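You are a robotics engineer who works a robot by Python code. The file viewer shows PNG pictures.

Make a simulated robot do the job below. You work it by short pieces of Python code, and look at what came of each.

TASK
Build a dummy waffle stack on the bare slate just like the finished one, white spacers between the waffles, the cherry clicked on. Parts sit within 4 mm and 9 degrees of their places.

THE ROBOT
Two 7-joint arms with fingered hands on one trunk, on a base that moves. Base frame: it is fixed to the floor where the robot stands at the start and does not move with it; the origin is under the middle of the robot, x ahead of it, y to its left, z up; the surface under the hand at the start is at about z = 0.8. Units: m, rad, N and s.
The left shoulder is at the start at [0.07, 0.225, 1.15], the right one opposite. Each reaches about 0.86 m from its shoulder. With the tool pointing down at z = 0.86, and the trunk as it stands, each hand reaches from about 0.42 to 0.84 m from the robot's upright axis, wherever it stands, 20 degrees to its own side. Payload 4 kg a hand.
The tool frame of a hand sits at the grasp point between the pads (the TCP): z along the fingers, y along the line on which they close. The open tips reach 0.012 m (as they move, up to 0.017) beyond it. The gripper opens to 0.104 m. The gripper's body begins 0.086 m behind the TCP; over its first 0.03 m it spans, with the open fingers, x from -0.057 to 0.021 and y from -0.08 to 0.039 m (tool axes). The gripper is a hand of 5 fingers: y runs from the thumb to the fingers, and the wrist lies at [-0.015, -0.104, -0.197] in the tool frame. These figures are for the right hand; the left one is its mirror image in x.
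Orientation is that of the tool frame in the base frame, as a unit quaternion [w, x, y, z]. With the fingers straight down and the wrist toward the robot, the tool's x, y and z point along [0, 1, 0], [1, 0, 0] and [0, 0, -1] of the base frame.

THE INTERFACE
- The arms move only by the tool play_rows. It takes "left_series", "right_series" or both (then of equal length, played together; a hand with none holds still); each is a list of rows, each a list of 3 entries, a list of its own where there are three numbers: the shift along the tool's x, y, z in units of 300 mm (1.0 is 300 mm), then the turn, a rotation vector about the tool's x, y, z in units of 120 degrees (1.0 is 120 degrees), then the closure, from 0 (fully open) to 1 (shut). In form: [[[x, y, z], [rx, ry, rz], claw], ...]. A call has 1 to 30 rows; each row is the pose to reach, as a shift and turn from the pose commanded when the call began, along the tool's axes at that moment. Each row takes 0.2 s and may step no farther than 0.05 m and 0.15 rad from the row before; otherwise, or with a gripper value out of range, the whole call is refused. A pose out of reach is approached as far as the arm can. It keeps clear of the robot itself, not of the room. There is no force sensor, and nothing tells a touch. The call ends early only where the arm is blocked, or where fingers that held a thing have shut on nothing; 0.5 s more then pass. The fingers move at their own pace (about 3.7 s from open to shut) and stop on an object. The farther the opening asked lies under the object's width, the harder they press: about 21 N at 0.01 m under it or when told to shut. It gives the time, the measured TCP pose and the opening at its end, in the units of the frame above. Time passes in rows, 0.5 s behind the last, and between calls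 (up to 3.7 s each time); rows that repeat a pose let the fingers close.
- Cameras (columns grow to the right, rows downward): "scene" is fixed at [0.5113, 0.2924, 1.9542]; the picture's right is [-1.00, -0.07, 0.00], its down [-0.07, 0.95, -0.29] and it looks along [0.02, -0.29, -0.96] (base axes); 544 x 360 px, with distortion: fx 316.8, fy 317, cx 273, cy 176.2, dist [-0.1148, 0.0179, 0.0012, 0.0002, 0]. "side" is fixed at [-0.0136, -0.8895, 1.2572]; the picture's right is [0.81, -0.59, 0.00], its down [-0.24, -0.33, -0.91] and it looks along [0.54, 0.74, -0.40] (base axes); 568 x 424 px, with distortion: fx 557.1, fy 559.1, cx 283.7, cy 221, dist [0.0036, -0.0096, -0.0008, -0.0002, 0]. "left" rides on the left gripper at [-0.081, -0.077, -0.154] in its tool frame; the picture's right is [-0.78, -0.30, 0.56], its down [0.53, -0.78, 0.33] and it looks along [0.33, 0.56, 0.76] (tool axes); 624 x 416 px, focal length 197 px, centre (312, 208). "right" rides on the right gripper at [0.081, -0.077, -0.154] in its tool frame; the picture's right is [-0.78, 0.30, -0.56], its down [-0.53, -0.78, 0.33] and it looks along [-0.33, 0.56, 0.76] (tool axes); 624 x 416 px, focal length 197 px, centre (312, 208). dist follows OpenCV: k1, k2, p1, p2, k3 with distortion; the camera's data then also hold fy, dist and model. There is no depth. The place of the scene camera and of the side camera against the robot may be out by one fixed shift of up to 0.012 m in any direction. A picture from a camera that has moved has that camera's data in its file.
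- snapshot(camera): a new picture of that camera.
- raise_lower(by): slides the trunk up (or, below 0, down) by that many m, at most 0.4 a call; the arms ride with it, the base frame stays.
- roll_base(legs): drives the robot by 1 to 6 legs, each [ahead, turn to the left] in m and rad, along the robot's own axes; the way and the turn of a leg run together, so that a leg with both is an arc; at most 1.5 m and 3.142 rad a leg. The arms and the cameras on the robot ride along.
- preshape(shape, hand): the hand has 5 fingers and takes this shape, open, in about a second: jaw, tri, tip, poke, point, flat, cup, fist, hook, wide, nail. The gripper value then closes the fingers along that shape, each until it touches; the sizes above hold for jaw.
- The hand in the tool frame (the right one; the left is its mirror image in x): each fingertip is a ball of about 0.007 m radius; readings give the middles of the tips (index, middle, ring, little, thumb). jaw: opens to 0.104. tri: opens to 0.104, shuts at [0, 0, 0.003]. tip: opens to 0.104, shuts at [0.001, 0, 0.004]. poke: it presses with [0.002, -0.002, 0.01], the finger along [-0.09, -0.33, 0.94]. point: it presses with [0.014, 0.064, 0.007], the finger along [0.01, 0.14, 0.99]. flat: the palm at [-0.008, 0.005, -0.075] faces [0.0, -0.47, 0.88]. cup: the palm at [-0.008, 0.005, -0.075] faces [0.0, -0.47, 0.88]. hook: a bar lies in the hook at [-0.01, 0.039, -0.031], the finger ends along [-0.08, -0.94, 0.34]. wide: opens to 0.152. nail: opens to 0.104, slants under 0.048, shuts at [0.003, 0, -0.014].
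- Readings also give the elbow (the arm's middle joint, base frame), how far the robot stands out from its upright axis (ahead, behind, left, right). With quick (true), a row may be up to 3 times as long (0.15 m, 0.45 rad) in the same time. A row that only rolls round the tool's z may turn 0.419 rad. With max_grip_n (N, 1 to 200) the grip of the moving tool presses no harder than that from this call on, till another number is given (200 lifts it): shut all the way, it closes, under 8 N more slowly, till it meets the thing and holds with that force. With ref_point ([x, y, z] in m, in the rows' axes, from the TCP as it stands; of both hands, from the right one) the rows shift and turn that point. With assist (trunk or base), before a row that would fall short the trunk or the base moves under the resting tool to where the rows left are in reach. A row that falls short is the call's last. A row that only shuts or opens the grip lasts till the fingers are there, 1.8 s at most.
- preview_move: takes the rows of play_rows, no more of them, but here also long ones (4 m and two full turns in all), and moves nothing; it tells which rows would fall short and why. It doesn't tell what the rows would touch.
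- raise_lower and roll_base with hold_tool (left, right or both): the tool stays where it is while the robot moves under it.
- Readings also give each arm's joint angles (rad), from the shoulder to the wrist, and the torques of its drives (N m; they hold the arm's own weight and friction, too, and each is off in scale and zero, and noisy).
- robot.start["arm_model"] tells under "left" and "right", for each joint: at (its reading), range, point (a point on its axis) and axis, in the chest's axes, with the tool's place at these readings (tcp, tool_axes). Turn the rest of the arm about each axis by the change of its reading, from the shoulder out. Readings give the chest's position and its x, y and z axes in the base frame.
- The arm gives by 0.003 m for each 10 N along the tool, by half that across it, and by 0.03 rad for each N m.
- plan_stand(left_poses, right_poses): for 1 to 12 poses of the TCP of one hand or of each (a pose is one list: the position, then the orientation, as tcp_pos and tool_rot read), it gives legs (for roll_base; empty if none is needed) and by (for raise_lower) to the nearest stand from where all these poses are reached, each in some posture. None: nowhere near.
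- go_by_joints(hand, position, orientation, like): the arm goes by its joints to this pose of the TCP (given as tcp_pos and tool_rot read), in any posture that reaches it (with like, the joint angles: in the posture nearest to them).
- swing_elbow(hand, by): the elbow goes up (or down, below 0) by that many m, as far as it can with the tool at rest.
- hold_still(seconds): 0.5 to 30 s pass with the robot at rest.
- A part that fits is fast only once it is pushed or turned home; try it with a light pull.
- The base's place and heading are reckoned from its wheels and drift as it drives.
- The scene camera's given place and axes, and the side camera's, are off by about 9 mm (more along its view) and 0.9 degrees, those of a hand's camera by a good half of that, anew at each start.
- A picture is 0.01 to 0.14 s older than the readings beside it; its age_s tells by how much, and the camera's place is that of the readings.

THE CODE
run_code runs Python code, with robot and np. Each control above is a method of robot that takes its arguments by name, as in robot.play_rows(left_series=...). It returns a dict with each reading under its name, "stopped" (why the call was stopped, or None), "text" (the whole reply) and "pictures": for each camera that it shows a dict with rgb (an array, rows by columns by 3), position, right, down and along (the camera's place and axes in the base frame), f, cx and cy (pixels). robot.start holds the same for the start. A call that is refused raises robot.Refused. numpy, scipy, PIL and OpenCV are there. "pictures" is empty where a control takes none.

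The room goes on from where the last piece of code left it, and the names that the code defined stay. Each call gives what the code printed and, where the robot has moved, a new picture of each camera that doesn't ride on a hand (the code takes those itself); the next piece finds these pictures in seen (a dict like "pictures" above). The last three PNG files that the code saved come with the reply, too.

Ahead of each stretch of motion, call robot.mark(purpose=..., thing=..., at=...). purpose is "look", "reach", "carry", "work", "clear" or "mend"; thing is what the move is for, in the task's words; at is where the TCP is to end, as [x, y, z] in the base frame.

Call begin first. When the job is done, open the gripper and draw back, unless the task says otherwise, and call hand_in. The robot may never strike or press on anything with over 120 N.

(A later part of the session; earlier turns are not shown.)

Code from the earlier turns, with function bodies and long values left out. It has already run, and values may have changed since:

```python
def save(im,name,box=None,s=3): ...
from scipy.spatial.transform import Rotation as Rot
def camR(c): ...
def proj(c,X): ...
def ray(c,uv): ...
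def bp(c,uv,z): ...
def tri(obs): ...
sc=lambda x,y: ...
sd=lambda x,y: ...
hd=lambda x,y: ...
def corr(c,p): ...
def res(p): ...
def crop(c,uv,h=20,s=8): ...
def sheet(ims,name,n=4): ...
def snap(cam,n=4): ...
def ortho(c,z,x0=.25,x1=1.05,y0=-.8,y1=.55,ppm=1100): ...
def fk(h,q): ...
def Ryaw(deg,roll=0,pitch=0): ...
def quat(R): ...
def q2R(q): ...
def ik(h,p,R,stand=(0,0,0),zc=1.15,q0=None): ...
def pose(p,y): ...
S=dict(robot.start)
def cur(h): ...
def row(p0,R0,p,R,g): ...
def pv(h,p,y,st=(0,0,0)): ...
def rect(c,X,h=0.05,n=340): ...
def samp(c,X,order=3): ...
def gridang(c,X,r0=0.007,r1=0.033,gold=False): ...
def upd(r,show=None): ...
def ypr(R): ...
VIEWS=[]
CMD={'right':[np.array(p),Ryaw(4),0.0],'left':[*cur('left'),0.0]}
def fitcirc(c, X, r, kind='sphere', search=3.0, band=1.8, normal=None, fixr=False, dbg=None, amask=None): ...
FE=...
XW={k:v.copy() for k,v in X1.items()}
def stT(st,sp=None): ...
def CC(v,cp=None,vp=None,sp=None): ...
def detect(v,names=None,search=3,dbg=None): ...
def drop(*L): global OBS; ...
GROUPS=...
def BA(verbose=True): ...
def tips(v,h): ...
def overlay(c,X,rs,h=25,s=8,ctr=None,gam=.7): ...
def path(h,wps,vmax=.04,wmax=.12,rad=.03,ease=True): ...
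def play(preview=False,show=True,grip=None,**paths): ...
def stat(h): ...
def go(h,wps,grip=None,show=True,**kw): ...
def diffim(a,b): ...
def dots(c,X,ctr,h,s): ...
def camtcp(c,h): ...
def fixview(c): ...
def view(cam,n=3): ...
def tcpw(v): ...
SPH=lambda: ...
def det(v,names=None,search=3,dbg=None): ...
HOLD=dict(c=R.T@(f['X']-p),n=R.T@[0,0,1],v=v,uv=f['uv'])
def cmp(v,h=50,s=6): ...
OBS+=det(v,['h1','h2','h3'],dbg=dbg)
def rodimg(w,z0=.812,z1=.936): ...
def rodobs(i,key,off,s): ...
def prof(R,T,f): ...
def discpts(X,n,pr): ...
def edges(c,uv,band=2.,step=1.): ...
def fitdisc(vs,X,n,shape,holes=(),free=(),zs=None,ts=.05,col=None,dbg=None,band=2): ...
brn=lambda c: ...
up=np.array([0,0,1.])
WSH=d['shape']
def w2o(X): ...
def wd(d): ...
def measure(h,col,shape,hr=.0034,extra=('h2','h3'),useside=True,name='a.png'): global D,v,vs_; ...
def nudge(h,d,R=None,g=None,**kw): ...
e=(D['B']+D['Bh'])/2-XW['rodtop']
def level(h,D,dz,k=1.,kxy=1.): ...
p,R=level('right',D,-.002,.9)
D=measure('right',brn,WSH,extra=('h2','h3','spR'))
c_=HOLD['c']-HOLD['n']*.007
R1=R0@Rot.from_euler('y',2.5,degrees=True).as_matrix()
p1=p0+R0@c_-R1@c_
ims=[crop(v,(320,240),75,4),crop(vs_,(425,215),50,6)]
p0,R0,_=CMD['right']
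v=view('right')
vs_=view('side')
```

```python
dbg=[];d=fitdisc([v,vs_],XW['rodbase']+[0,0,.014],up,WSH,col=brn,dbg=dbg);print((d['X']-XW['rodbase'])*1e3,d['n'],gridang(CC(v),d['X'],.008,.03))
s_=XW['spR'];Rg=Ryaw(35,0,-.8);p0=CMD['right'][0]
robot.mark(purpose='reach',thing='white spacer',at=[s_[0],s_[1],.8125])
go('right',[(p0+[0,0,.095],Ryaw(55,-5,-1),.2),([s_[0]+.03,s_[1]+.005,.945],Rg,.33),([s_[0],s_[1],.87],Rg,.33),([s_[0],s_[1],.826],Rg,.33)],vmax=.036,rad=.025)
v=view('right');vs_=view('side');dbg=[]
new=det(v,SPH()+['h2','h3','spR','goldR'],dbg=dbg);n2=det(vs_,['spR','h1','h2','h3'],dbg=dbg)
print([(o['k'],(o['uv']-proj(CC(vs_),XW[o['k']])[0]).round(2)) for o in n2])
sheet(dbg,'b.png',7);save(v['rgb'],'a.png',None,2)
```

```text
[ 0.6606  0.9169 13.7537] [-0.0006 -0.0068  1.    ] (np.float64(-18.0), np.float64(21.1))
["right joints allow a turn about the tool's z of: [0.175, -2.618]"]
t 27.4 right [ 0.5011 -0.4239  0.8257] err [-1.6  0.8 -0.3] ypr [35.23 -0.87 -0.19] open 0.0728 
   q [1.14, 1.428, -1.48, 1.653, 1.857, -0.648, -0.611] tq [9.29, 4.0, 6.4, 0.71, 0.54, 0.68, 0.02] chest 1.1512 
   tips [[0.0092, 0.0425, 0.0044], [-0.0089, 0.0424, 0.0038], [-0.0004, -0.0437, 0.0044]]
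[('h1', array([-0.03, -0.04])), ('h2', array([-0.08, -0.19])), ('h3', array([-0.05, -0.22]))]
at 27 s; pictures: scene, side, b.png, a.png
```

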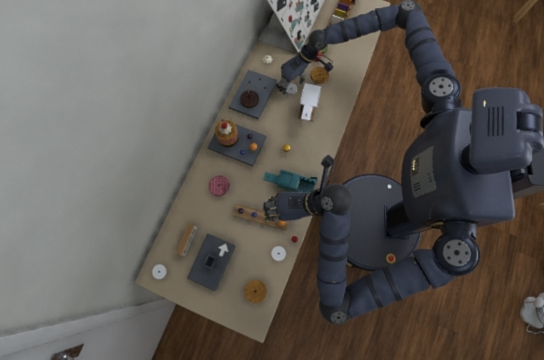

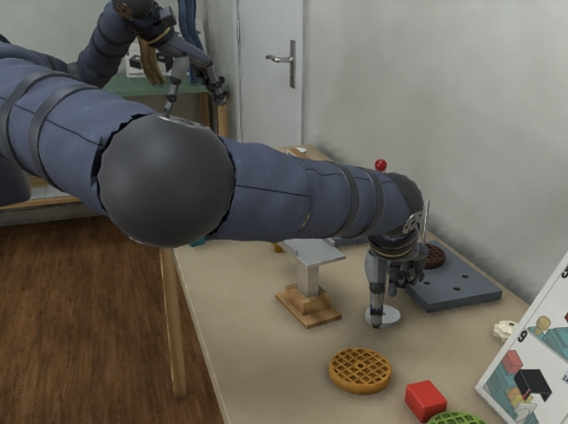

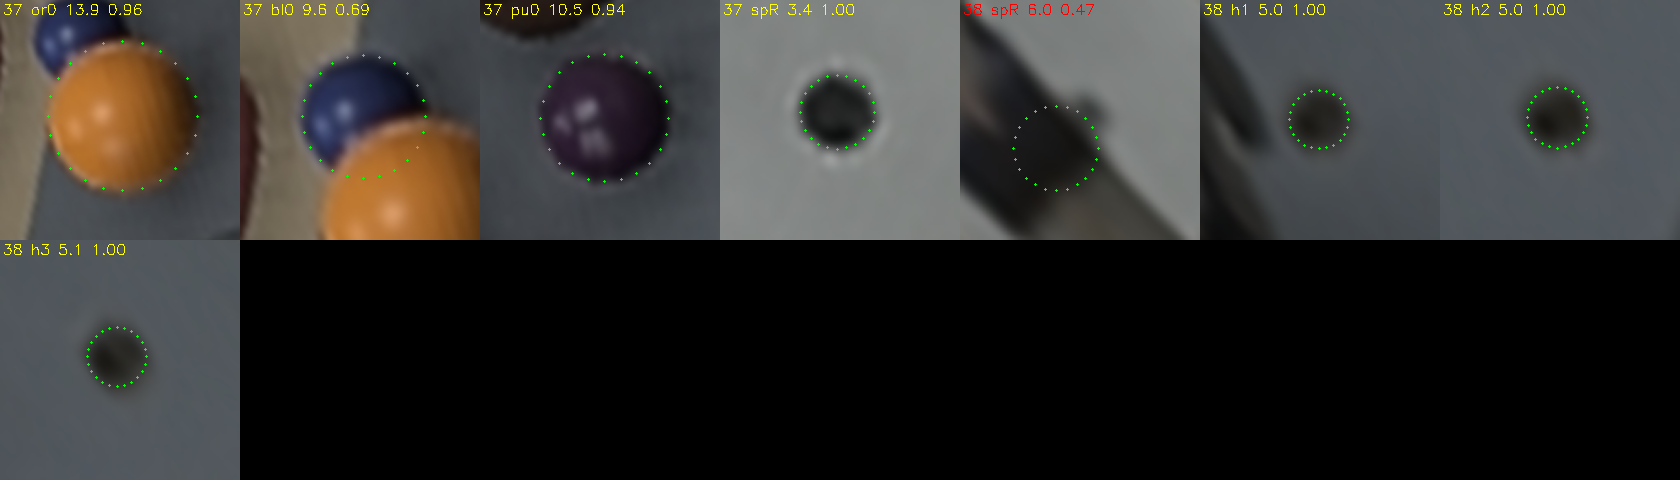

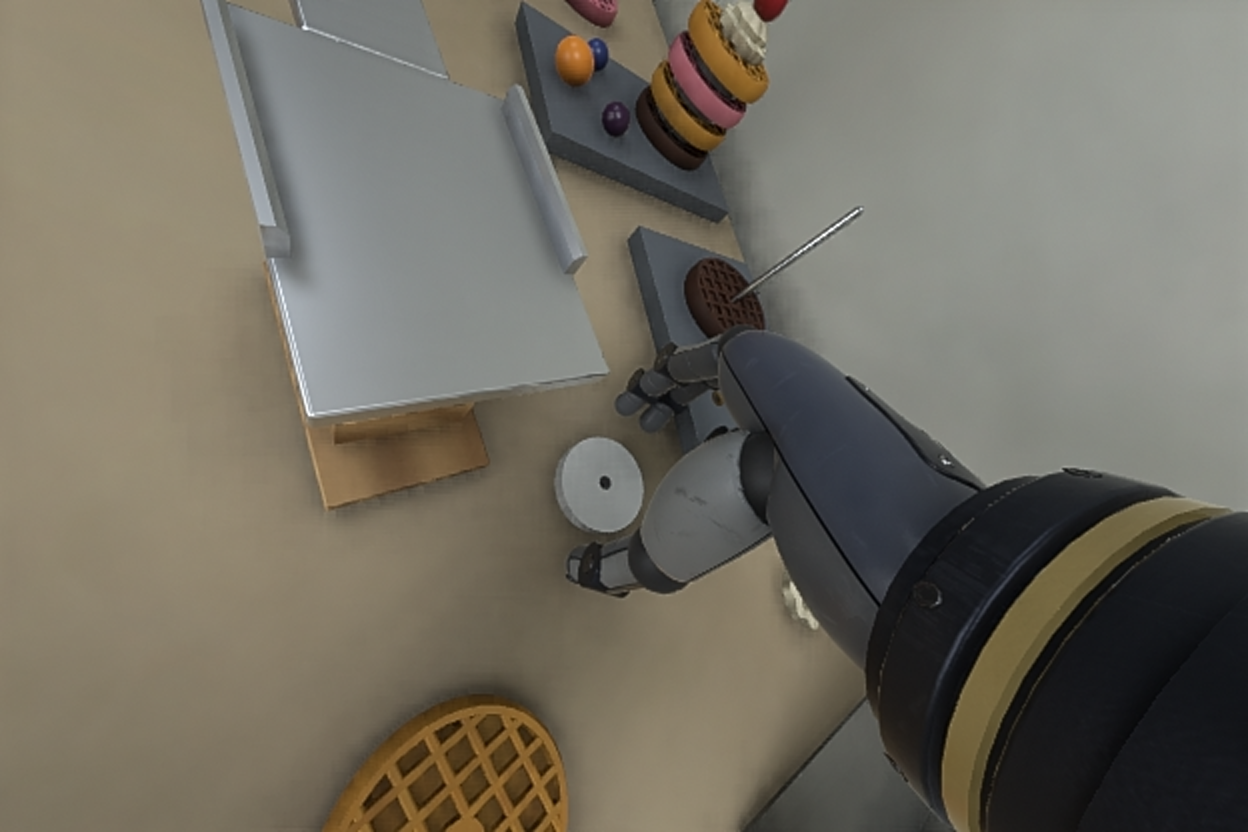

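```python
OBS+=new;BA(['spR','rodtop'])
wht=lambda c:(c[:,2]>.93*c[:,0])&(c.sum(1)>240)
dbg=[];hs=[(VIEWS[o['v']],o['uv']) for o in OBS if o['k']=='spR' and o['v'] in(1,22,37)]
d=fitdisc([VIEWS[1],v],XW['spR'],up,[.025,.008,.0003],hs,free=(0,1),ts=1e-4,col=wht,dbg=dbg);print(d);SSH=d['shape']
sheet(dbg,'b.png',2)
sheet([rodimg(VIEWS[i])[0] for i in (35,37,38)]+[rodimg(VIEWS[i],.885,.9346)[0] for i in (7,37,38)],'a.png',6)
print(tcpw(v)[0]-CMD['right'][0])
```

```text
scene [-1.9 -1.3 16.3 -8.2 -8.6  3.1] [4.8 3.7 2.  3.  4.2 1.8]
side [ -0.    7.4 -13.    9.2  -1.2   1.1] [1.3 1.2 1.2 1.2 1.2 1.3]
left [ 2.3  0.3  7.1  9.  -4.  -4.9] [0.7 0.7 0.8 2.1 2.2 1.7]
right [ 3.3  4.3 -4.5 -5.1 -1.  -8.5] [0.4 0.5 0.6 1.2 1.  1. ]
vp 27 [-0.1 -0.1 -0.5 -0.3  0.2 -0.9] n 7
vp 29 [ 0.2  0.2 -0.4 -0.1 -0.3  0. ] n 7
vp 31 [ 0.2 -0.2  0.4  0.3  0.2 -0.5] n 7
vp 37 [-0.3  0.   0.2  0.6 -0.4  0.9] n 4
stands {0: array([0., 0., 0.])}
outl []
spR [ 0.503  -0.4246  0.8097] [0.5 0.5 0.7]
rodtop [ 0.6662 -0.3541  0.9282] [0.6 0.4 1.7]
{'X': array([ 0.503 , -0.4245,  0.8099]), 'n': array([-0., -0.,  1.]), 'shape': array([0.0249, 0.0084, 0.0003]), 'sg': array([0.09, 0.09, 0.19, 0.1 , 0.1 , 0.12, 0.41, 0.  ])}
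Traceback (most recent call last):
  File "code35", line 7, in <module>
    sheet([rodimg(VIEWS[i])[0] for i in (35,37,38)]+[rodimg(VIEWS[i],.885,.9346)[0] for i in (7,37,38)],'a.png',6)
                                                     ~~~~~~^^^^^^^^^^^^^^^^^^^^^
  File "code27", line 14, in rodimg
    for zz in (XW['rodbase'][2],XW['rodtop'][2]): o[int((z1-zz)/(z1-z0)*743),::6]=(255,0,0)
                                                  ~^^^^^^^^^^^^^^^^^^^^^^^^^^^^^^
IndexError: index 1731 is out of bounds for axis 0 with size 744
at 27 s; pictures: b.png
```

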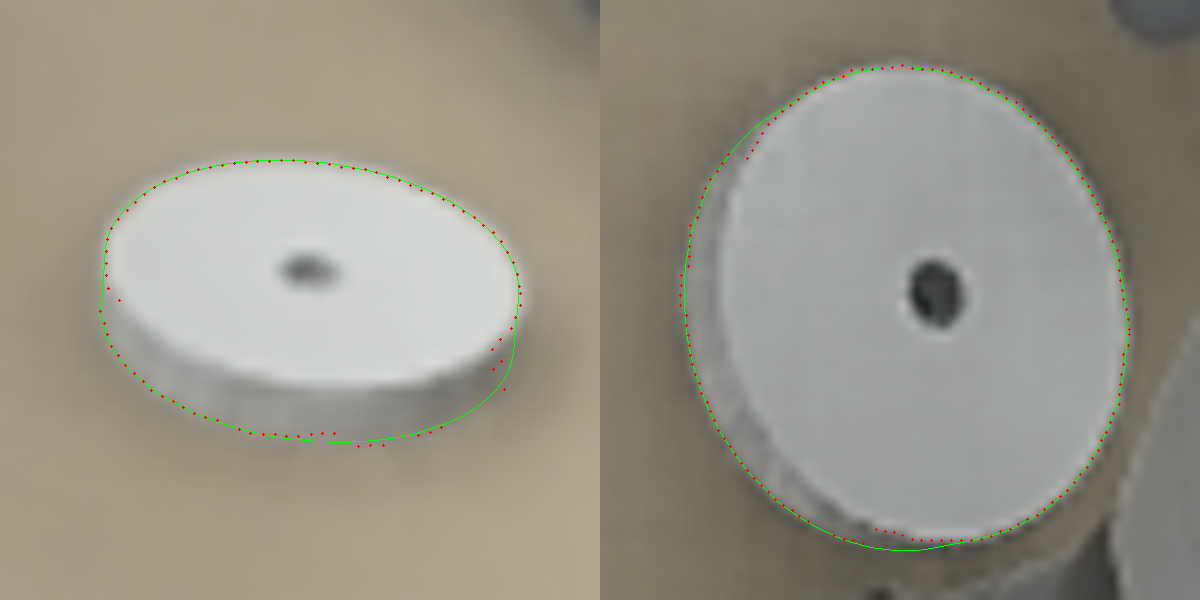

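```python
SSH=np.array([.025,.008,.0003]);WSH=np.array([.0385,.014,.0027])
ri=[rodimg(VIEWS[i])[0] for i in (35,37,38)]
def grasp(h,X,dz,g,grip,off=(0,.0012,0),hr=.0035,n=3,extra=()):
    global v,vs_,HOLD
    p,R=tcpw(v);pg=X-R@np.array(off);pg[2]=X[2]+dz;p0,R0,g0=CMD[h];tg=p0+wd(pg-p)
    fr={1:[1],2:[.7,1],3:[.5,.85,1],4:[.4,.72,.92,1]}[n]
    play(**{h:[(p0+(tg-p0)*a,R0,g0) for a in fr]+[(tg,R0,g)]},grip=grip)
    v=view(h);vs_=view('side');OBS.extend(det(v,SPH()+list(extra)));BA(False);p,R=tcpw(v);c=CC(v)
    print('tcp',p,'wanted',pg)
    if hr:
        f=fitcirc(c,X,hr,'hole',4);HOLD=dict(c=R.T@(f['X']-p),n=R.T@up,v=v,uv=f['uv']);print('moved',((f['X']-X)*1e3).round(1),'in hand',HOLD['c'],f['r'],f['inl'])
FE.pop('spR')
grasp('right',XW['spR'],.0026,.7,10)
sheet(ri,'b.png',3);sheet([crop(v,(312,240),50,6),crop(vs_,proj(CC(vs_),XW['spR'])[0],50,6)],'a.png',2)
```

```text
["right joints allow a turn about the tool's z of: [0.175, -2.618]"]
t 29.6 right [ 0.503  -0.4264  0.8116] err [-1.2 -0.3 -1. ] ypr [35.23 -0.82 -0.09] open 0.0395 
   q [1.194, 1.407, -1.574, 1.621, 1.89, -0.614, -0.644] tq [10.15, 3.96, 6.2, 0.89, 0.38, 0.5, 0.09] chest 1.152 
   tips [[0.0095, 0.0256, 0.004], [-0.0088, 0.025, 0.0034], [0.0002, -0.0304, 0.0031]]
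tcp [ 0.5023 -0.4264  0.8125] wanted [ 0.502  -0.4253  0.8123]
moved [-3.2 -2.2  0. ] in hand [ 0.0011 -0.0023  0.0027] 0.0034710598802041672 1.0
at 30 s; pictures: scene, side, b.png, a.png
```

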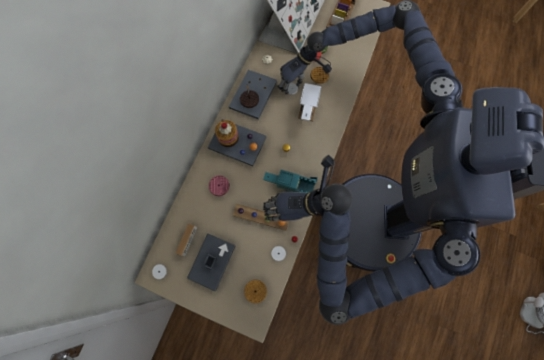

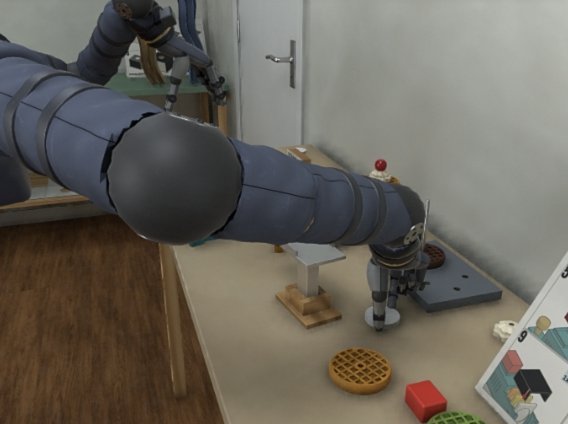

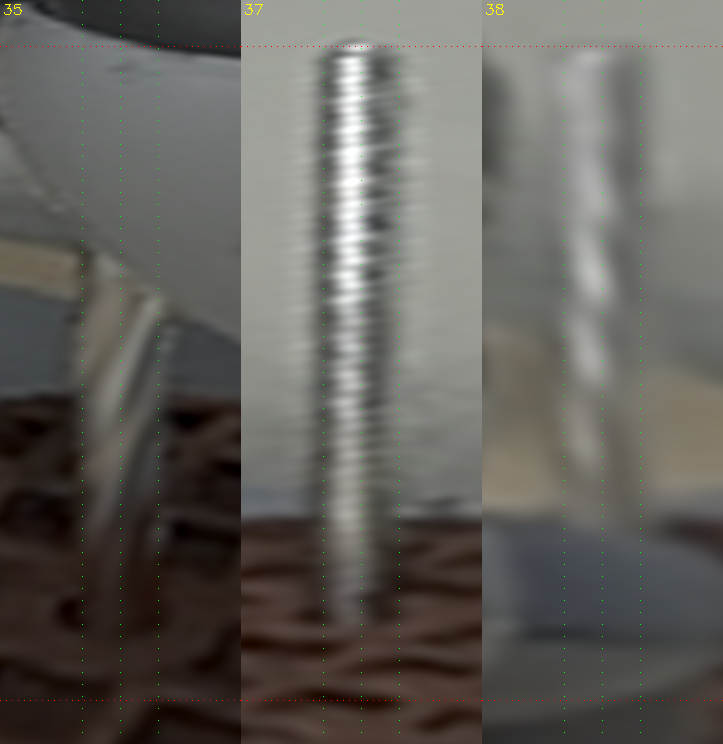

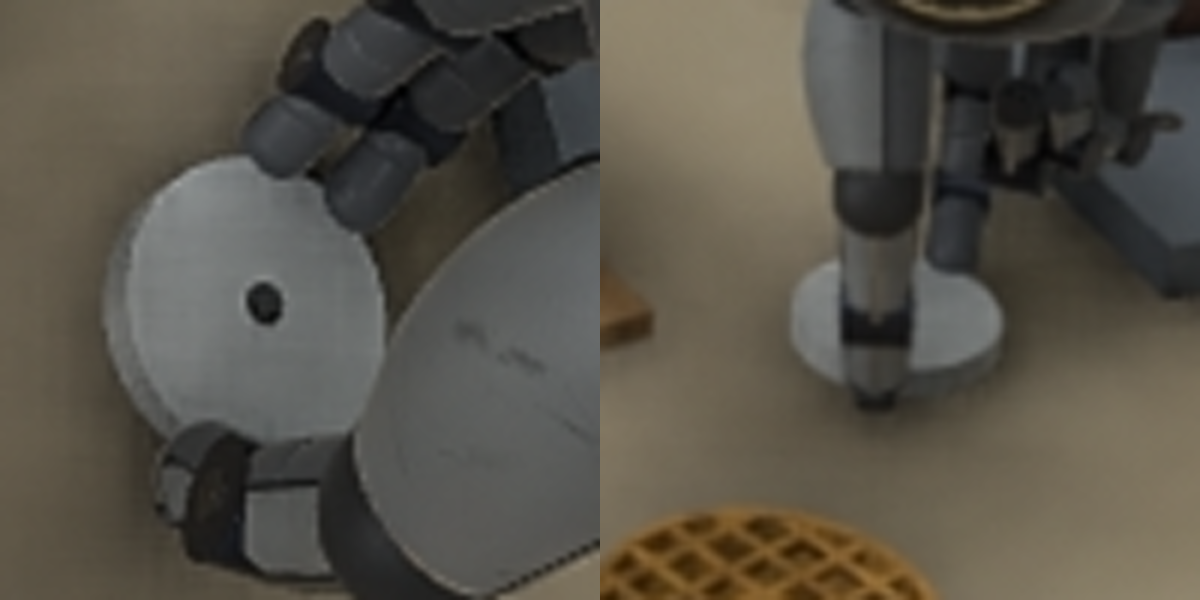

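```python
rodobs(37,'rodtop',-.2,.15)
rod=XW['rodtop']
robot.mark(purpose='carry',thing='white spacer',at=[rod[0],rod[1],0.862])
nudge('right',[0,0,.03],vmax=.01)
v=view('right');vs_=view('side')
sheet(cmp(v)+[crop(vs_,proj(CC(vs_),cur('right')[0])[0],30,10)],'a.png',2)
```

```text
["right joints allow a turn about the tool's z of: [3.142, -2.618]"]
t 31.1 right [ 0.5043 -0.4268  0.8424] err [ 0.1 -0.7 -0.2] ypr [35.23 -0.67 -0.04] open 0.0389 
   q [1.236, 1.433, -1.536, 1.653, 1.866, -0.689, -0.597] tq [10.16, 3.45, 6.68, 0.51, 0.5, 0.62, 0.04] chest 1.1519 
   tips [[0.0091, 0.0256, 0.0042], [-0.0088, 0.025, 0.0034], [-0.0002, -0.0327, 0.0029]]
at 31 s; pictures: scene, side, a.png
```

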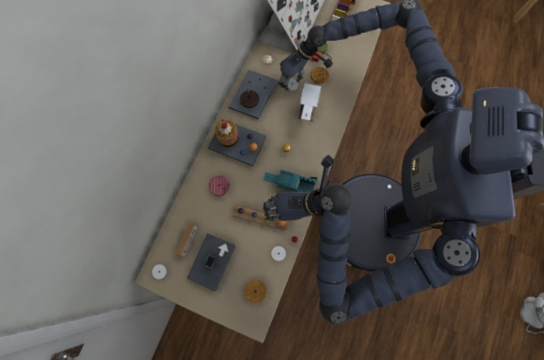

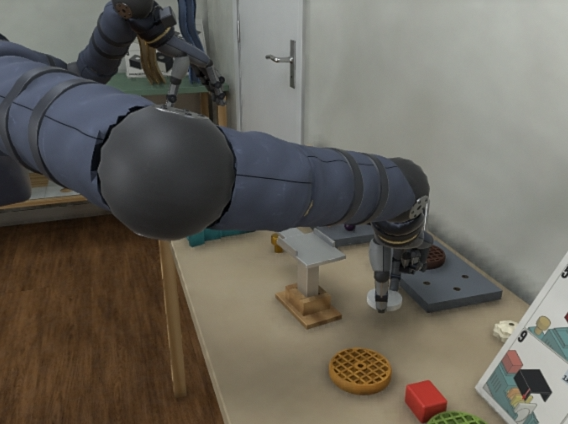

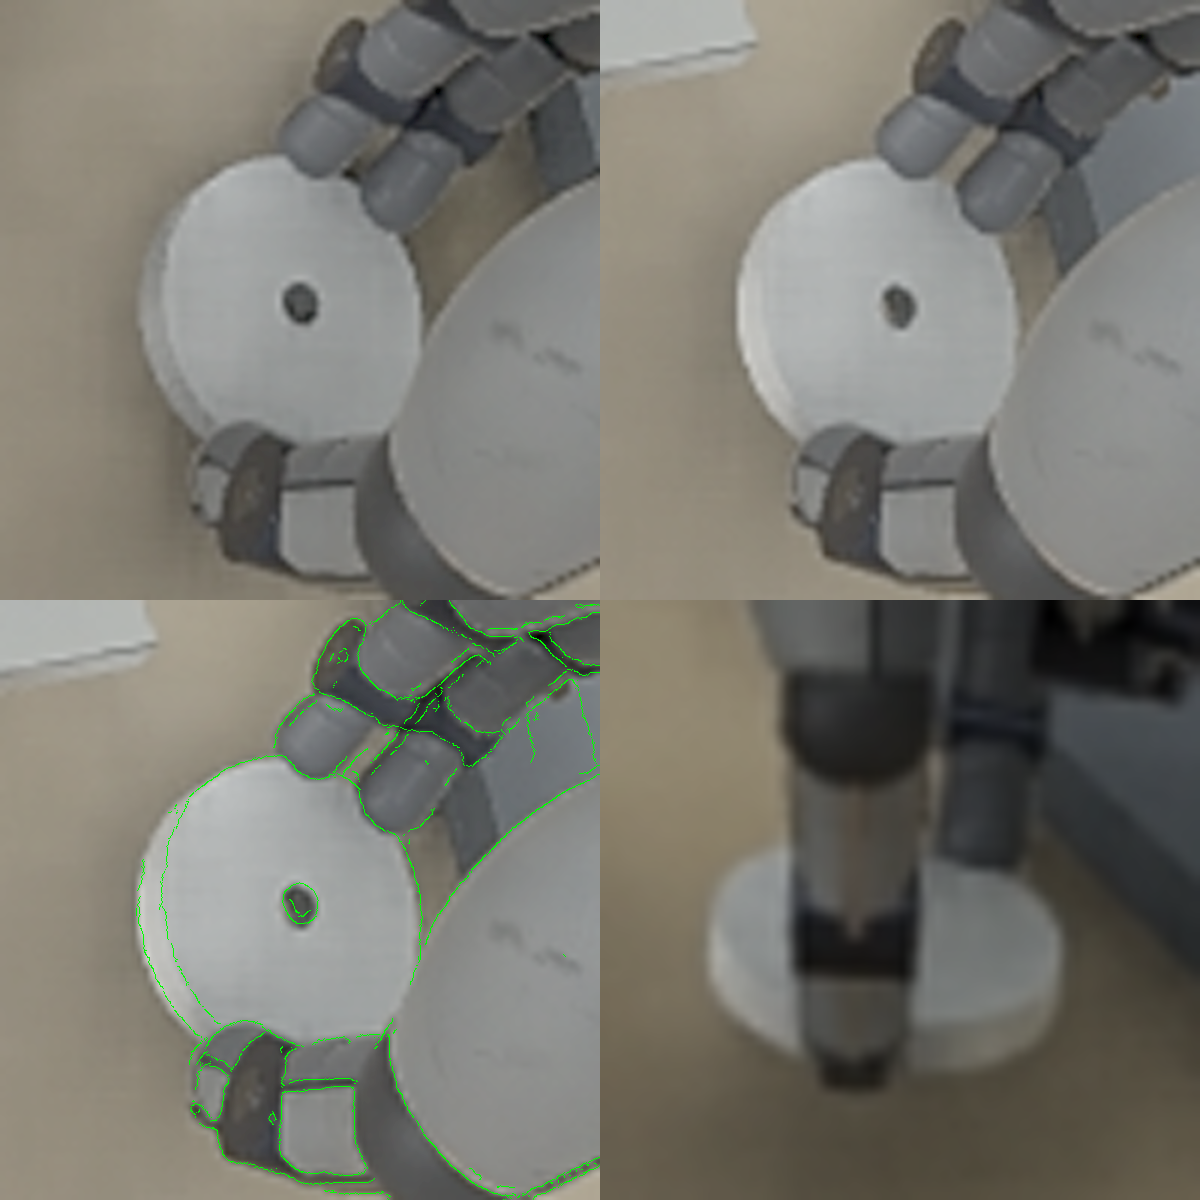

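```python
def above(h,R,T,gap=.004):
    return w2o(XW['rodtop']+[0,0,T+gap])-R@HOLD['c']
Rp=Ryaw(15,0,-.8);pt=above('right',Rp,.008,.005);p0=CMD['right'][0]
go('right',[([p0[0]+.03,p0[1],.965],Ryaw(30,0,-.8),None),(pt+[0,0,.028],Rp,None),(pt,Rp,None)],vmax=.032,rad=.022)
wht2=lambda c:(c[:,2]>.95*c[:,0])&(c.sum(1)>200)
_fd=fitdisc
class Any:
    def __init__(s,f): s.f=f;s.k=0
    def __call__(s,c):
        s.k+=1;return s.f(c) if s.k%2 else np.zeros(len(c),bool)
D=measure('right',Any(lambda c:c.sum(1)>230),SSH,.0035)
```

```text
STOPPED stopped in row 7 (right hand): the held thing left the tool; the commanded pose is now the measured one
["right joints allow a turn about the tool's z of: [3.491, -1.745]", 'stopped in row 7 (right hand): the held thing left the tool; the commanded pose is now the measured one']
Traceback (most recent call last):
  File "code38", line 5, in <module>
    go('right',[([p0[0]+.03,p0[1],.965],Ryaw(30,0,-.8),None),(pt+[0,0,.028],Rp,None),(pt,Rp,None)],vmax=.032,rad=.022)
    ~~^^^^^^^^^^^^^^^^^^^^^^^^^^^^^^^^^^^^^^^^^^^^^^^^^^^^^^^^^^^^^^^^^^^^^^^^^^^^^^^^^^^^^^^^^^^^^^^^^^^^^^^^^^^^^^^^
  File "code16", line 45, in go
    return play(grip=grip,show=show,**{h:p})
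  File "code16", line 36, in play
    if r['stopped']: raise RuntimeError(r['text'])
                     ^^^^^^^^^^^^^^^^^^^^^^^^^^^^^
RuntimeError: time_s: 33.0
left_tcp_pos: [0.4929, 0.105, 1.0272]
left_tool_rot: [0.0, 0.707, 0.707, 0.0]
left_opening: 0.1037
left_shape: jaw
left_fingertips: [[-0.005, 0.0577, 0.0032], [0.0107, 0.0595, 0.0046], [0.0279, 0.0602, 0.0004], [0.0428, 0.0574, -0.0188], [0.0004, -0.059, 0.0023]]
left_joint angles: [1.157, 0.506, -0.843, 2.143, 0.794, -2.005, 1.108]
left_joint torques: [17.64, 1.39, 6.44, 0.83, -0.81, 0.25, -0.01]
left_elbow: [0.3482, 0.3699, 1.0444]
right_tcp_pos: [0.5742, -0.4067, 0.968]
right_tool_rot: [0.003, 0.531, 0.847, 0.006]
right_opening: 0.032
right_shape: tri
right_fingertips: [[0.0093, 0.0218, 0.0043], [-0.0086, 0.0221, 0.0041], [-0.0252, -0.0079, -0.0569], [-0.0361, -0.0079, -0.0633], [-0.0007, -0.024, 0.0032]]
right_joint angles: [1.468, 1.285, -1.407, 1.576, 1.66, -0.986, -0.192]
right_joint torques: [12.13, -0.17, 7.18, 0.61, 0.31, 0.65, 0.11]
right_elbow: [0.1836, -0.5348, 1.145]
right joints allow a turn about the tool's z of: [3.491, -1.745]
trunk travel left (down, up): [-0.647, 0.293]
robot x, y, heading: [0.001, -0.0027, -0.001]
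stands out: [0.636, 0.27, 0.448, 0.598]
chest position: [0.0001, -0.0006, 1.151]
chest axes: [[1.0, -0.0001, -0.0001], [0.0001, 1.0, 0.0003], [0.0001, -0.0003, 1.0]]
stopped in row 7 (right hand): the held thing left the tool; the commanded pose is now the measured one
at 33 s; pictures: scene, side
```

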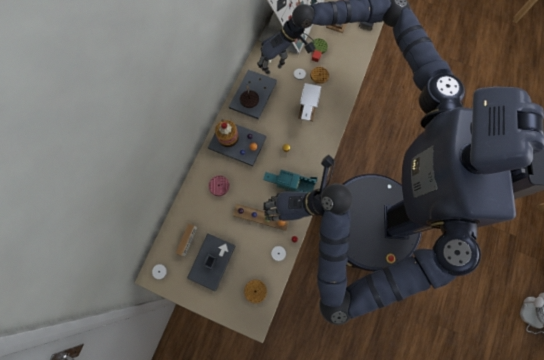

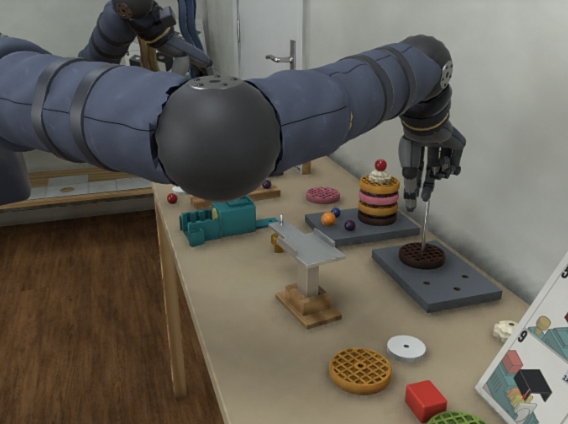

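```python
v=view('right');vs_=view('side');vc_=view('scene');dbg=[]
OBS+=det(v,SPH()+['h2','h3','goldR'],dbg=dbg);BA(['goldR'])
p,R=tcpw(v);CMD['right']=[p,R,.7];print(p,ypr(R))
cs=CC(vs_);f1=fitcirc(cs,bp(cs,[406,346],.8098),.0035,'hole',2,dbg=dbg);f2=fitcirc(CC(v),f1['X'],.0035,'hole',2,dbg=dbg);f3=fitcirc(CC(vc_),f1['X'],.0035,'hole',2,dbg=dbg);print(f1,f2,f3,sep='\n')
save(v['rgb'],'a.png',None,2);sheet(dbg,'b.png',7)
save(np.vstack([vs_['rgb'][230:424,260:568],diffim(vs_,VIEWS[1])[230:424,260:568]]),'c.png',None,3.5)
```

```text
scene [-2.  -1.3 16.  -8.3 -8.6  3. ] [4.8 3.7 2.  3.  4.2 1.8]
side [  0.    7.5 -13.3   9.1  -1.2   1.1] [1.2 1.2 1.1 1.2 1.2 1.3]
left [ 2.3  0.3  7.1  8.9 -4.  -4.9] [0.7 0.7 0.8 2.1 2.2 1.7]
right [ 3.2  4.5 -4.6 -4.8 -1.1 -8.5] [0.4 0.4 0.6 1.2 1.  0.9]
vp 31 [ 0.2 -0.2  0.3  0.3  0.2 -0.5] n 7
vp 37 [-0.4 -0.1  0.2  0.6 -0.3  0.8] n 5
vp 39 [-0.1  0.3  0.3  0.5 -0.3  0.7] n 3
vp 43 [-0.   0.1  0.1  0.2 -0.1  0.1] n 6
stands {0: array([0., 0., 0.])}
outl [(43, 'h2', [2.1, 2.3])]
goldR [ 0.3875 -0.4992  0.8156] [0.7 0.7 0.6]
[ 0.574  -0.4066  0.9678] [25.79 -0.74  0.06]
{'X': array([ 0.4706, -0.5   ,  0.8098]), 'uv': array([405.9024, 345.7806]), 'r': np.float64(0.0031649447182658433), 'inl': np.float64(1.0), 'ang': np.float64(0.004075833193733489), 'g': 57.32306331102802, 'px': np.float64(0.00171067810296236)}
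{'X': array([ 0.471 , -0.5003,  0.8098]), 'uv': array([232.4553, 370.9376]), 'r': np.float64(0.003448624939298701), 'inl': np.float64(1.0), 'ang': np.float64(0.0101695307222408), 'g': 82.28597362624376, 'px': np.float64(0.0011261793892643377)}
{'X': array([ 0.4718, -0.4992,  0.8098]), 'uv': array([299.3183,  73.0563]), 'r': np.float64(0.003986792890142919), 'inl': np.float64(1.0), 'ang': np.float64(0.0028951230164875794), 'g': 23.113858647542834, 'px': np.float64(0.004543774106106238)}
at 33 s; pictures: a.png, b.png, c.png
```

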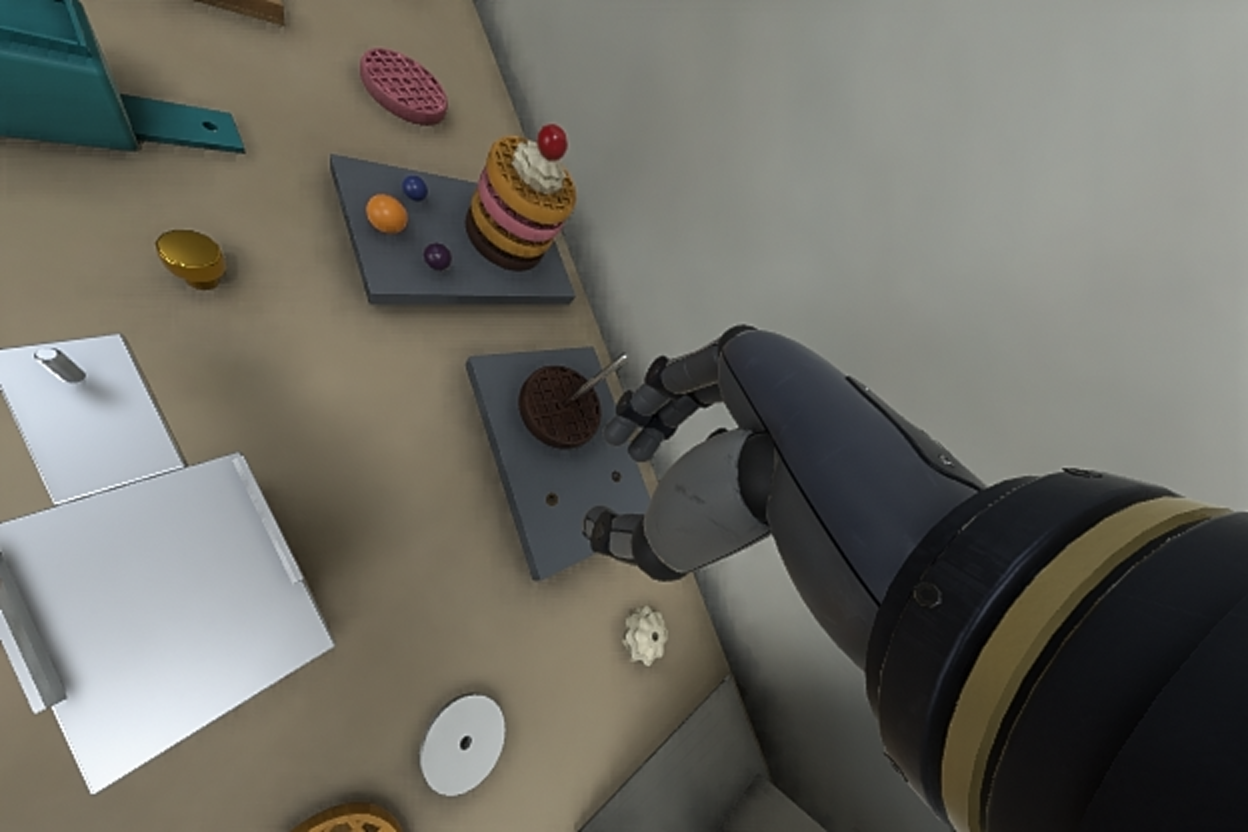

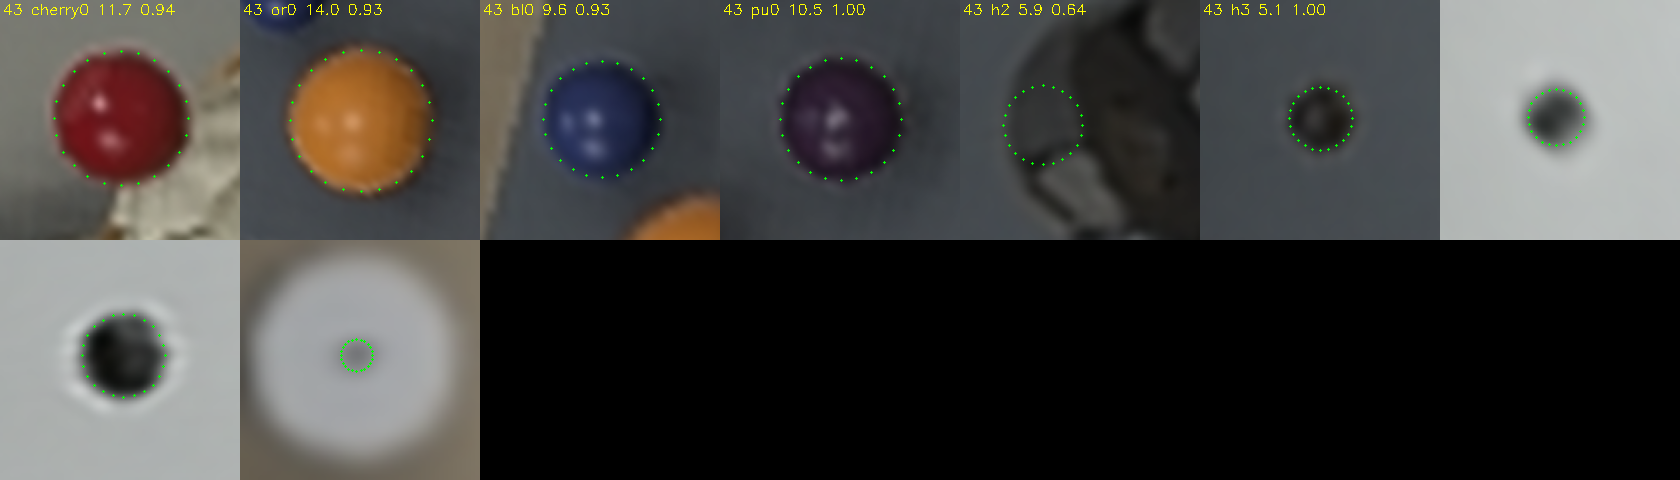

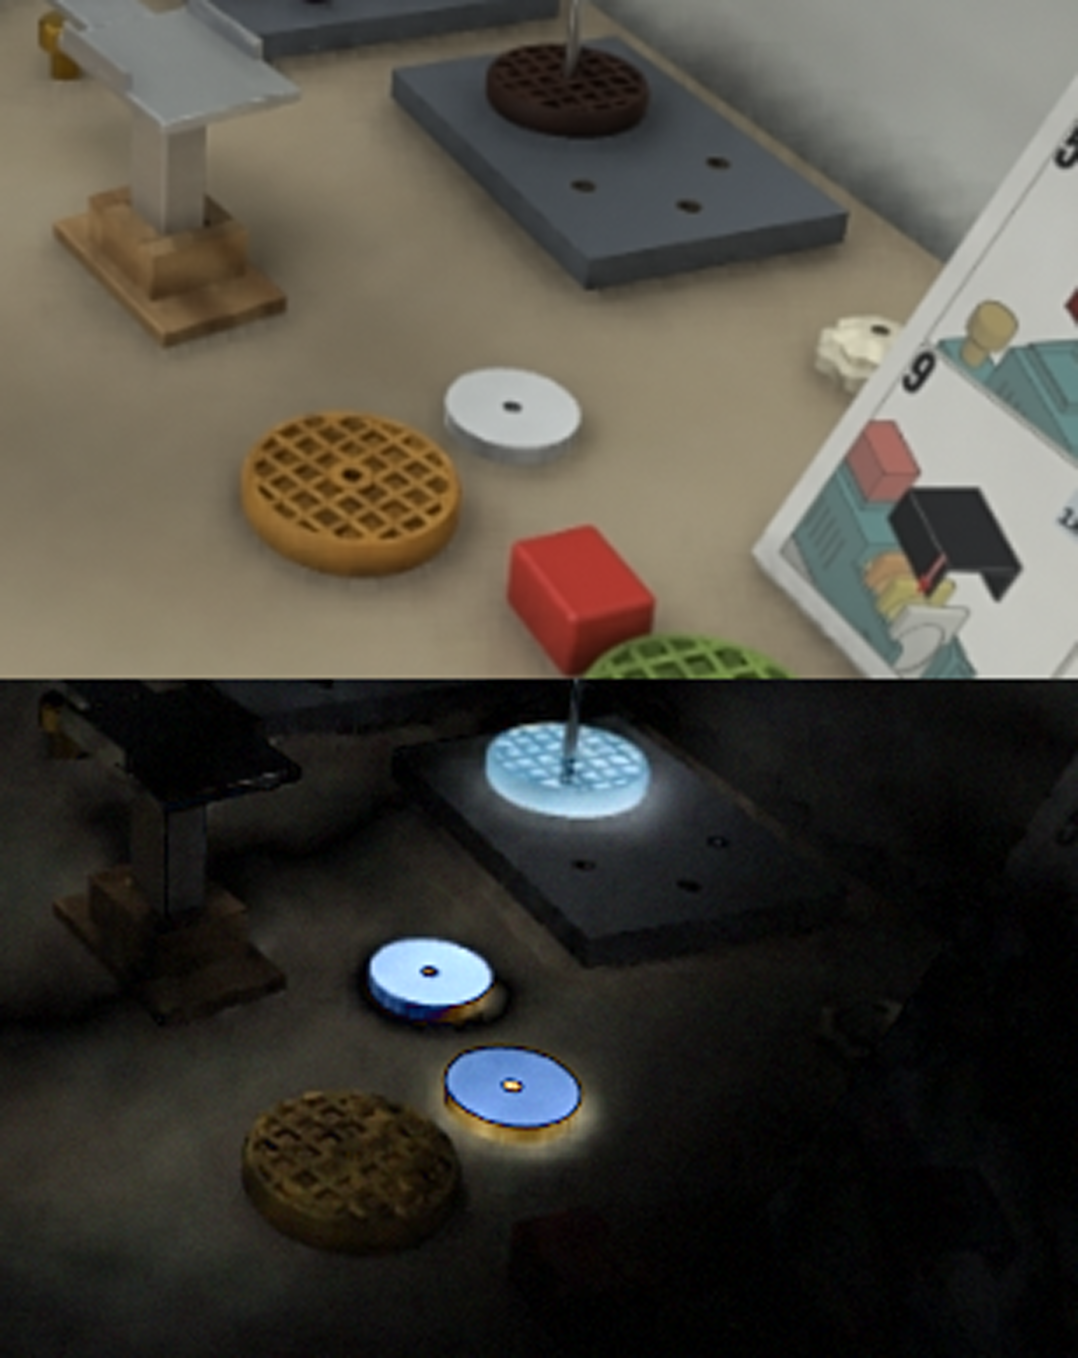

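```python
drop((43,'h2'))
XW['spR2']=f2['X'].copy();FE['spR2']=('hole',.0035);GROUPS[2].append('spR2')
OBS+=[dict(v=w['id'],k='spR2',uv=f['uv'],s=.3) for w,f in((vs_,f1),(v,f2),(vc_,f3))]
dbg=[];OBS+=det(v,['cream'],dbg=dbg)
# one more landmark: the hole in the teal thing's tongue
XW['th']=tri([(CC(v),np.array([209.5/2-.25,126/2-.25])),(CC(VIEWS[22]),hd(414,124)),(CC(VIEWS[2]),hd(1049,462)),(CC(VIEWS[3]),hd(294,359))])[0];FE['th']=('hole',.0035);print(XW['th'])
for i in (43,22,2,3): OBS+=det(VIEWS[i],['th'],dbg=dbg)
BA(['cream','spR2','th']);sheet(dbg,'b.png',7)
s_=XW['spR2'];Rg=Ryaw(52,0,-.6)
robot.mark(purpose='mend',thing='white spacer',at=[s_[0],s_[1],.811])
go('right',[([s_[0]+.015,s_[1]+.005,.90],Rg,.43),([s_[0],s_[1],.85],Rg,.43),([s_[0],s_[1],.823],Rg,.43)],vmax=.034,rad=.03)
v=view('right');vs_=view('side');OBS+=det(v,SPH()+['spR2','goldR']);BA(['spR2','goldR']);print(tcpw(v)[0],tcpw(v)[0]-CMD['right'][0])
save(v['rgb'],'a.png',None,2)
```

```text
[ 0.5679 -0.0424  0.807 ]
scene [-2.6 -1.1 15.8 -8.1 -7.9  2.9] [4.7 3.5 2.  2.9 4.  1.8]
side [  0.1   7.6 -13.4   9.2  -1.3   1. ] [1.2 1.2 1.1 1.2 1.2 1.2]
left [ 2.3  0.4  7.1  8.9 -4.  -4.9] [0.7 0.7 0.8 2.1 2.2 1.7]
right [ 3.2  4.5 -4.6 -4.8 -1.1 -8.4] [0.4 0.4 0.6 1.2 0.9 0.9]
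vp 31 [ 0.2 -0.2  0.3  0.3  0.2 -0.5] n 7
vp 37 [-0.3 -0.1  0.2  0.6 -0.3  0.8] n 5
vp 39 [-0.1  0.3  0.3  0.5 -0.3  0.7] n 3
vp 43 [-0.   0.2 -0.1  0.3 -0.2 -0.3] n 8
stands {0: array([0., 0., 0.])}
outl []
cream [ 0.6125 -0.5615  0.8213] [0.8 0.6 0.8]
spR2 [ 0.4709 -0.4999  0.8096] [0.6 0.6 0.6]
th [ 0.5676 -0.0429  0.8071] [0.5 0.5 0.8]
["right joints allow a turn about the tool's z of: [0.524, -2.094]"]
t 35.8 right [ 0.4699 -0.5014  0.8248] err [-1.  -1.5  1.8] ypr [51.68 -0.87 -0.06] open 0.0576 
   q [1.089, 1.442, -1.435, 1.361, 2.267, -0.942, -1.325] tq [9.61, 5.36, 6.16, 0.04, 0.71, 0.16, 0.1] chest 1.151 
   tips [[0.0092, 0.0375, 0.0041], [-0.0079, 0.0376, 0.0047], [0.0005, -0.0381, 0.0033]]
scene [-2.7 -0.9 16.2 -8.  -7.9  2.3] [4.6 3.5 1.9 2.9 4.  1.7]
side [  0.7   7.5 -13.    9.1  -1.8   0.7] [1.1 1.1 1.1 1.1 1.1 1.2]
left [ 2.3  0.3  7.3  8.5 -4.  -5.4] [0.7 0.7 0.8 2.1 2.2 1.6]
right [ 3.2  4.4 -4.3 -4.7 -1.2 -8.9] [0.4 0.4 0.6 1.1 0.9 0.8]
vp 37 [-0.3 -0.1  0.2  0.8 -0.3  0.7] n 5
vp 39 [-0.1  0.3  0.3  0.6 -0.4  0.5] n 3
vp 43 [ 0.1  0.3 -0.1  0.4 -0.3 -0.2] n 8
vp 46 [-0.5  0.2 -0.5 -1.3  0.7  0.4] n 5
stands {0: array([0., 0., 0.])}
outl []
spR2 [ 0.4713 -0.4998  0.8096] [0.6 0.5 0.6]
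goldR [ 0.388  -0.4994  0.8156] [0.5 0.5 0.6]
[ 0.4697 -0.5011  0.824 ] [-0.0012 -0.0012  0.001 ]
at 36 s; pictures: scene, side, b.png, a.png
```

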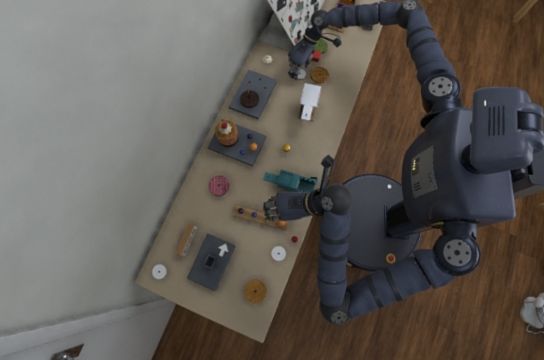

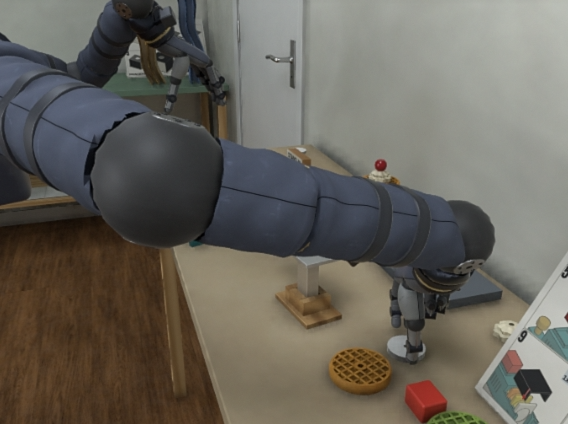

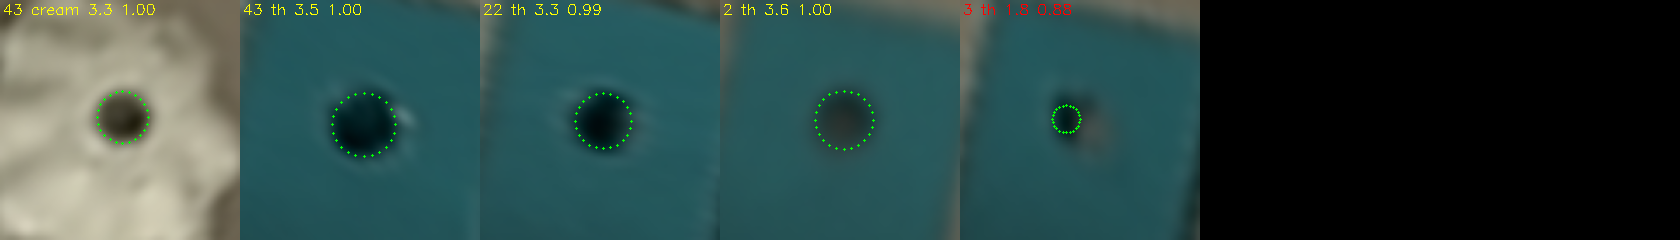

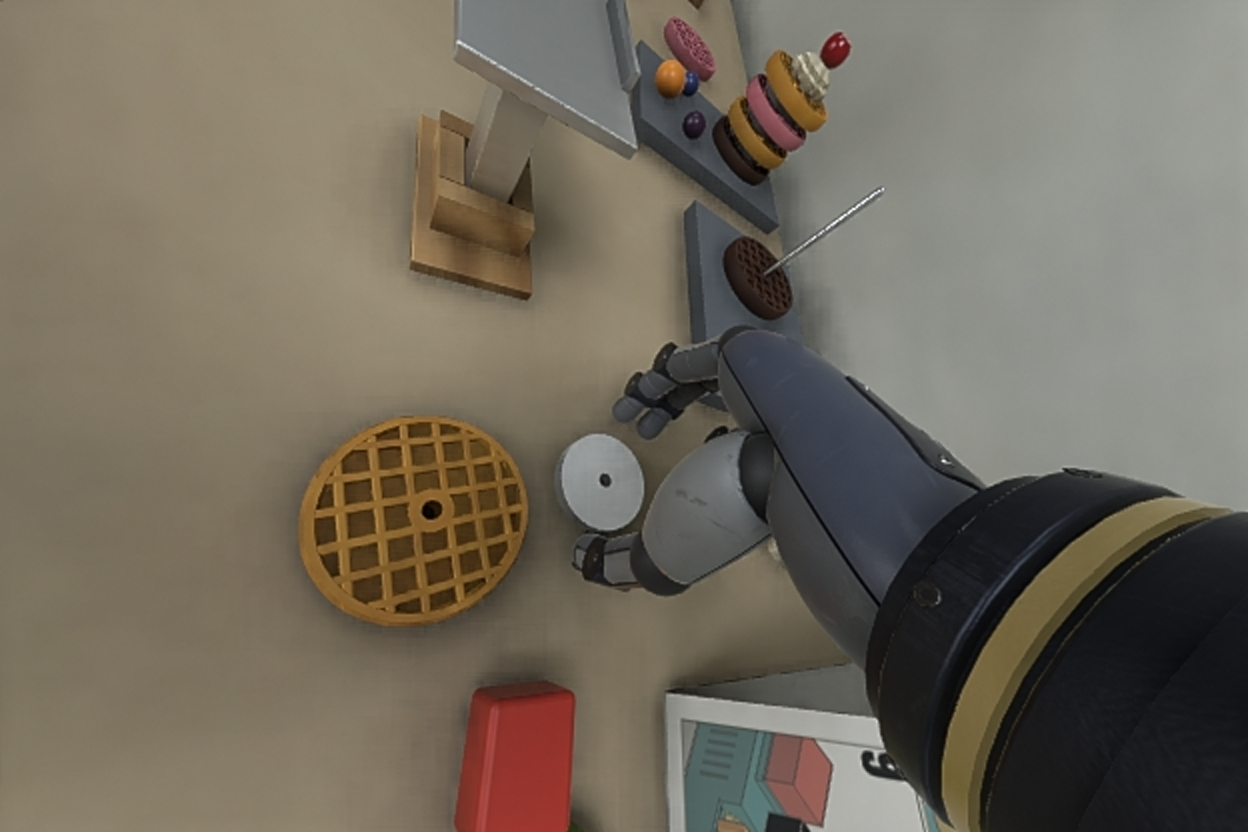

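```python
p,R=tcpw(v);v0=v;pg=XW['spR2']-R@[0,-.0005,0];pg[2]=.8092
nudge('right',pg-p,vmax=.006)
v=view('right');vs_=view('side');OBS+=det(v,SPH()+['spR2','goldR']);BA(['spR2']);print(tcpw(v)[0],tcpw(v)[0]-CMD['right'][0],ypr(tcpw(v)[1]),ypr(tcpw(v0)[1]))
HOLD['v']=v0
sheet(cmp(v,60,5)+[overlay(CC(vs_),tcpw(v)[0]+np.array(S['right_fingertips'])[[0,1,4]]@tcpw(v)[1].T,[.007]*3,30,10,XW['spR2'])],'a.png',2)
```

```text
["right joints allow a turn about the tool's z of: [0.524, -1.92]"]
t 37.1 right [ 0.4727 -0.4984  0.8119] err [-0.2 -0.1  3.7] ypr [51.72 -0.44 -0.21] open 0.0577 
   q [1.066, 1.415, -1.438, 1.34, 2.269, -0.92, -1.335] tq [6.94, 4.58, 3.4, 0.31, 0.2, 0.3, -0.02] chest 1.1513 
   tips [[0.0092, 0.0375, 0.0041], [-0.0079, 0.0376, 0.0047], [0.0005, -0.0381, 0.0033]]
scene [-2.6 -0.9 16.1 -7.9 -8.   2.3] [4.6 3.5 1.9 2.9 4.  1.7]
side [  0.8   7.6 -13.1   9.1  -1.9   0.6] [1.1 1.1 1.  1.1 1.1 1.2]
left [ 2.4  0.3  7.2  8.5 -4.1 -5.4] [0.7 0.7 0.8 2.1 2.2 1.6]
right [ 3.2  4.4 -4.3 -4.8 -1.2 -9. ] [0.4 0.4 0.6 1.  0.9 0.8]
vp 39 [-0.1  0.3  0.3  0.6 -0.3  0.5] n 3
vp 43 [ 0.1  0.3 -0.   0.4 -0.3 -0.2] n 8
vp 46 [-0.5  0.1 -0.5 -1.3  0.6  0.5] n 5
vp 48 [ 0.1  0.3  0.1  0.4 -0.   0.1] n 6
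stands {0: array([0., 0., 0.])}
outl []
spR2 [ 0.4714 -0.5     0.8096] [0.5 0.4 0.6]
[ 0.4733 -0.4981  0.8119] [0.0004 0.0002 0.0037] [51.69 -0.49 -0.21] [51.74 -0.73 -0.09]
at 37 s; pictures: scene, side, a.png
```

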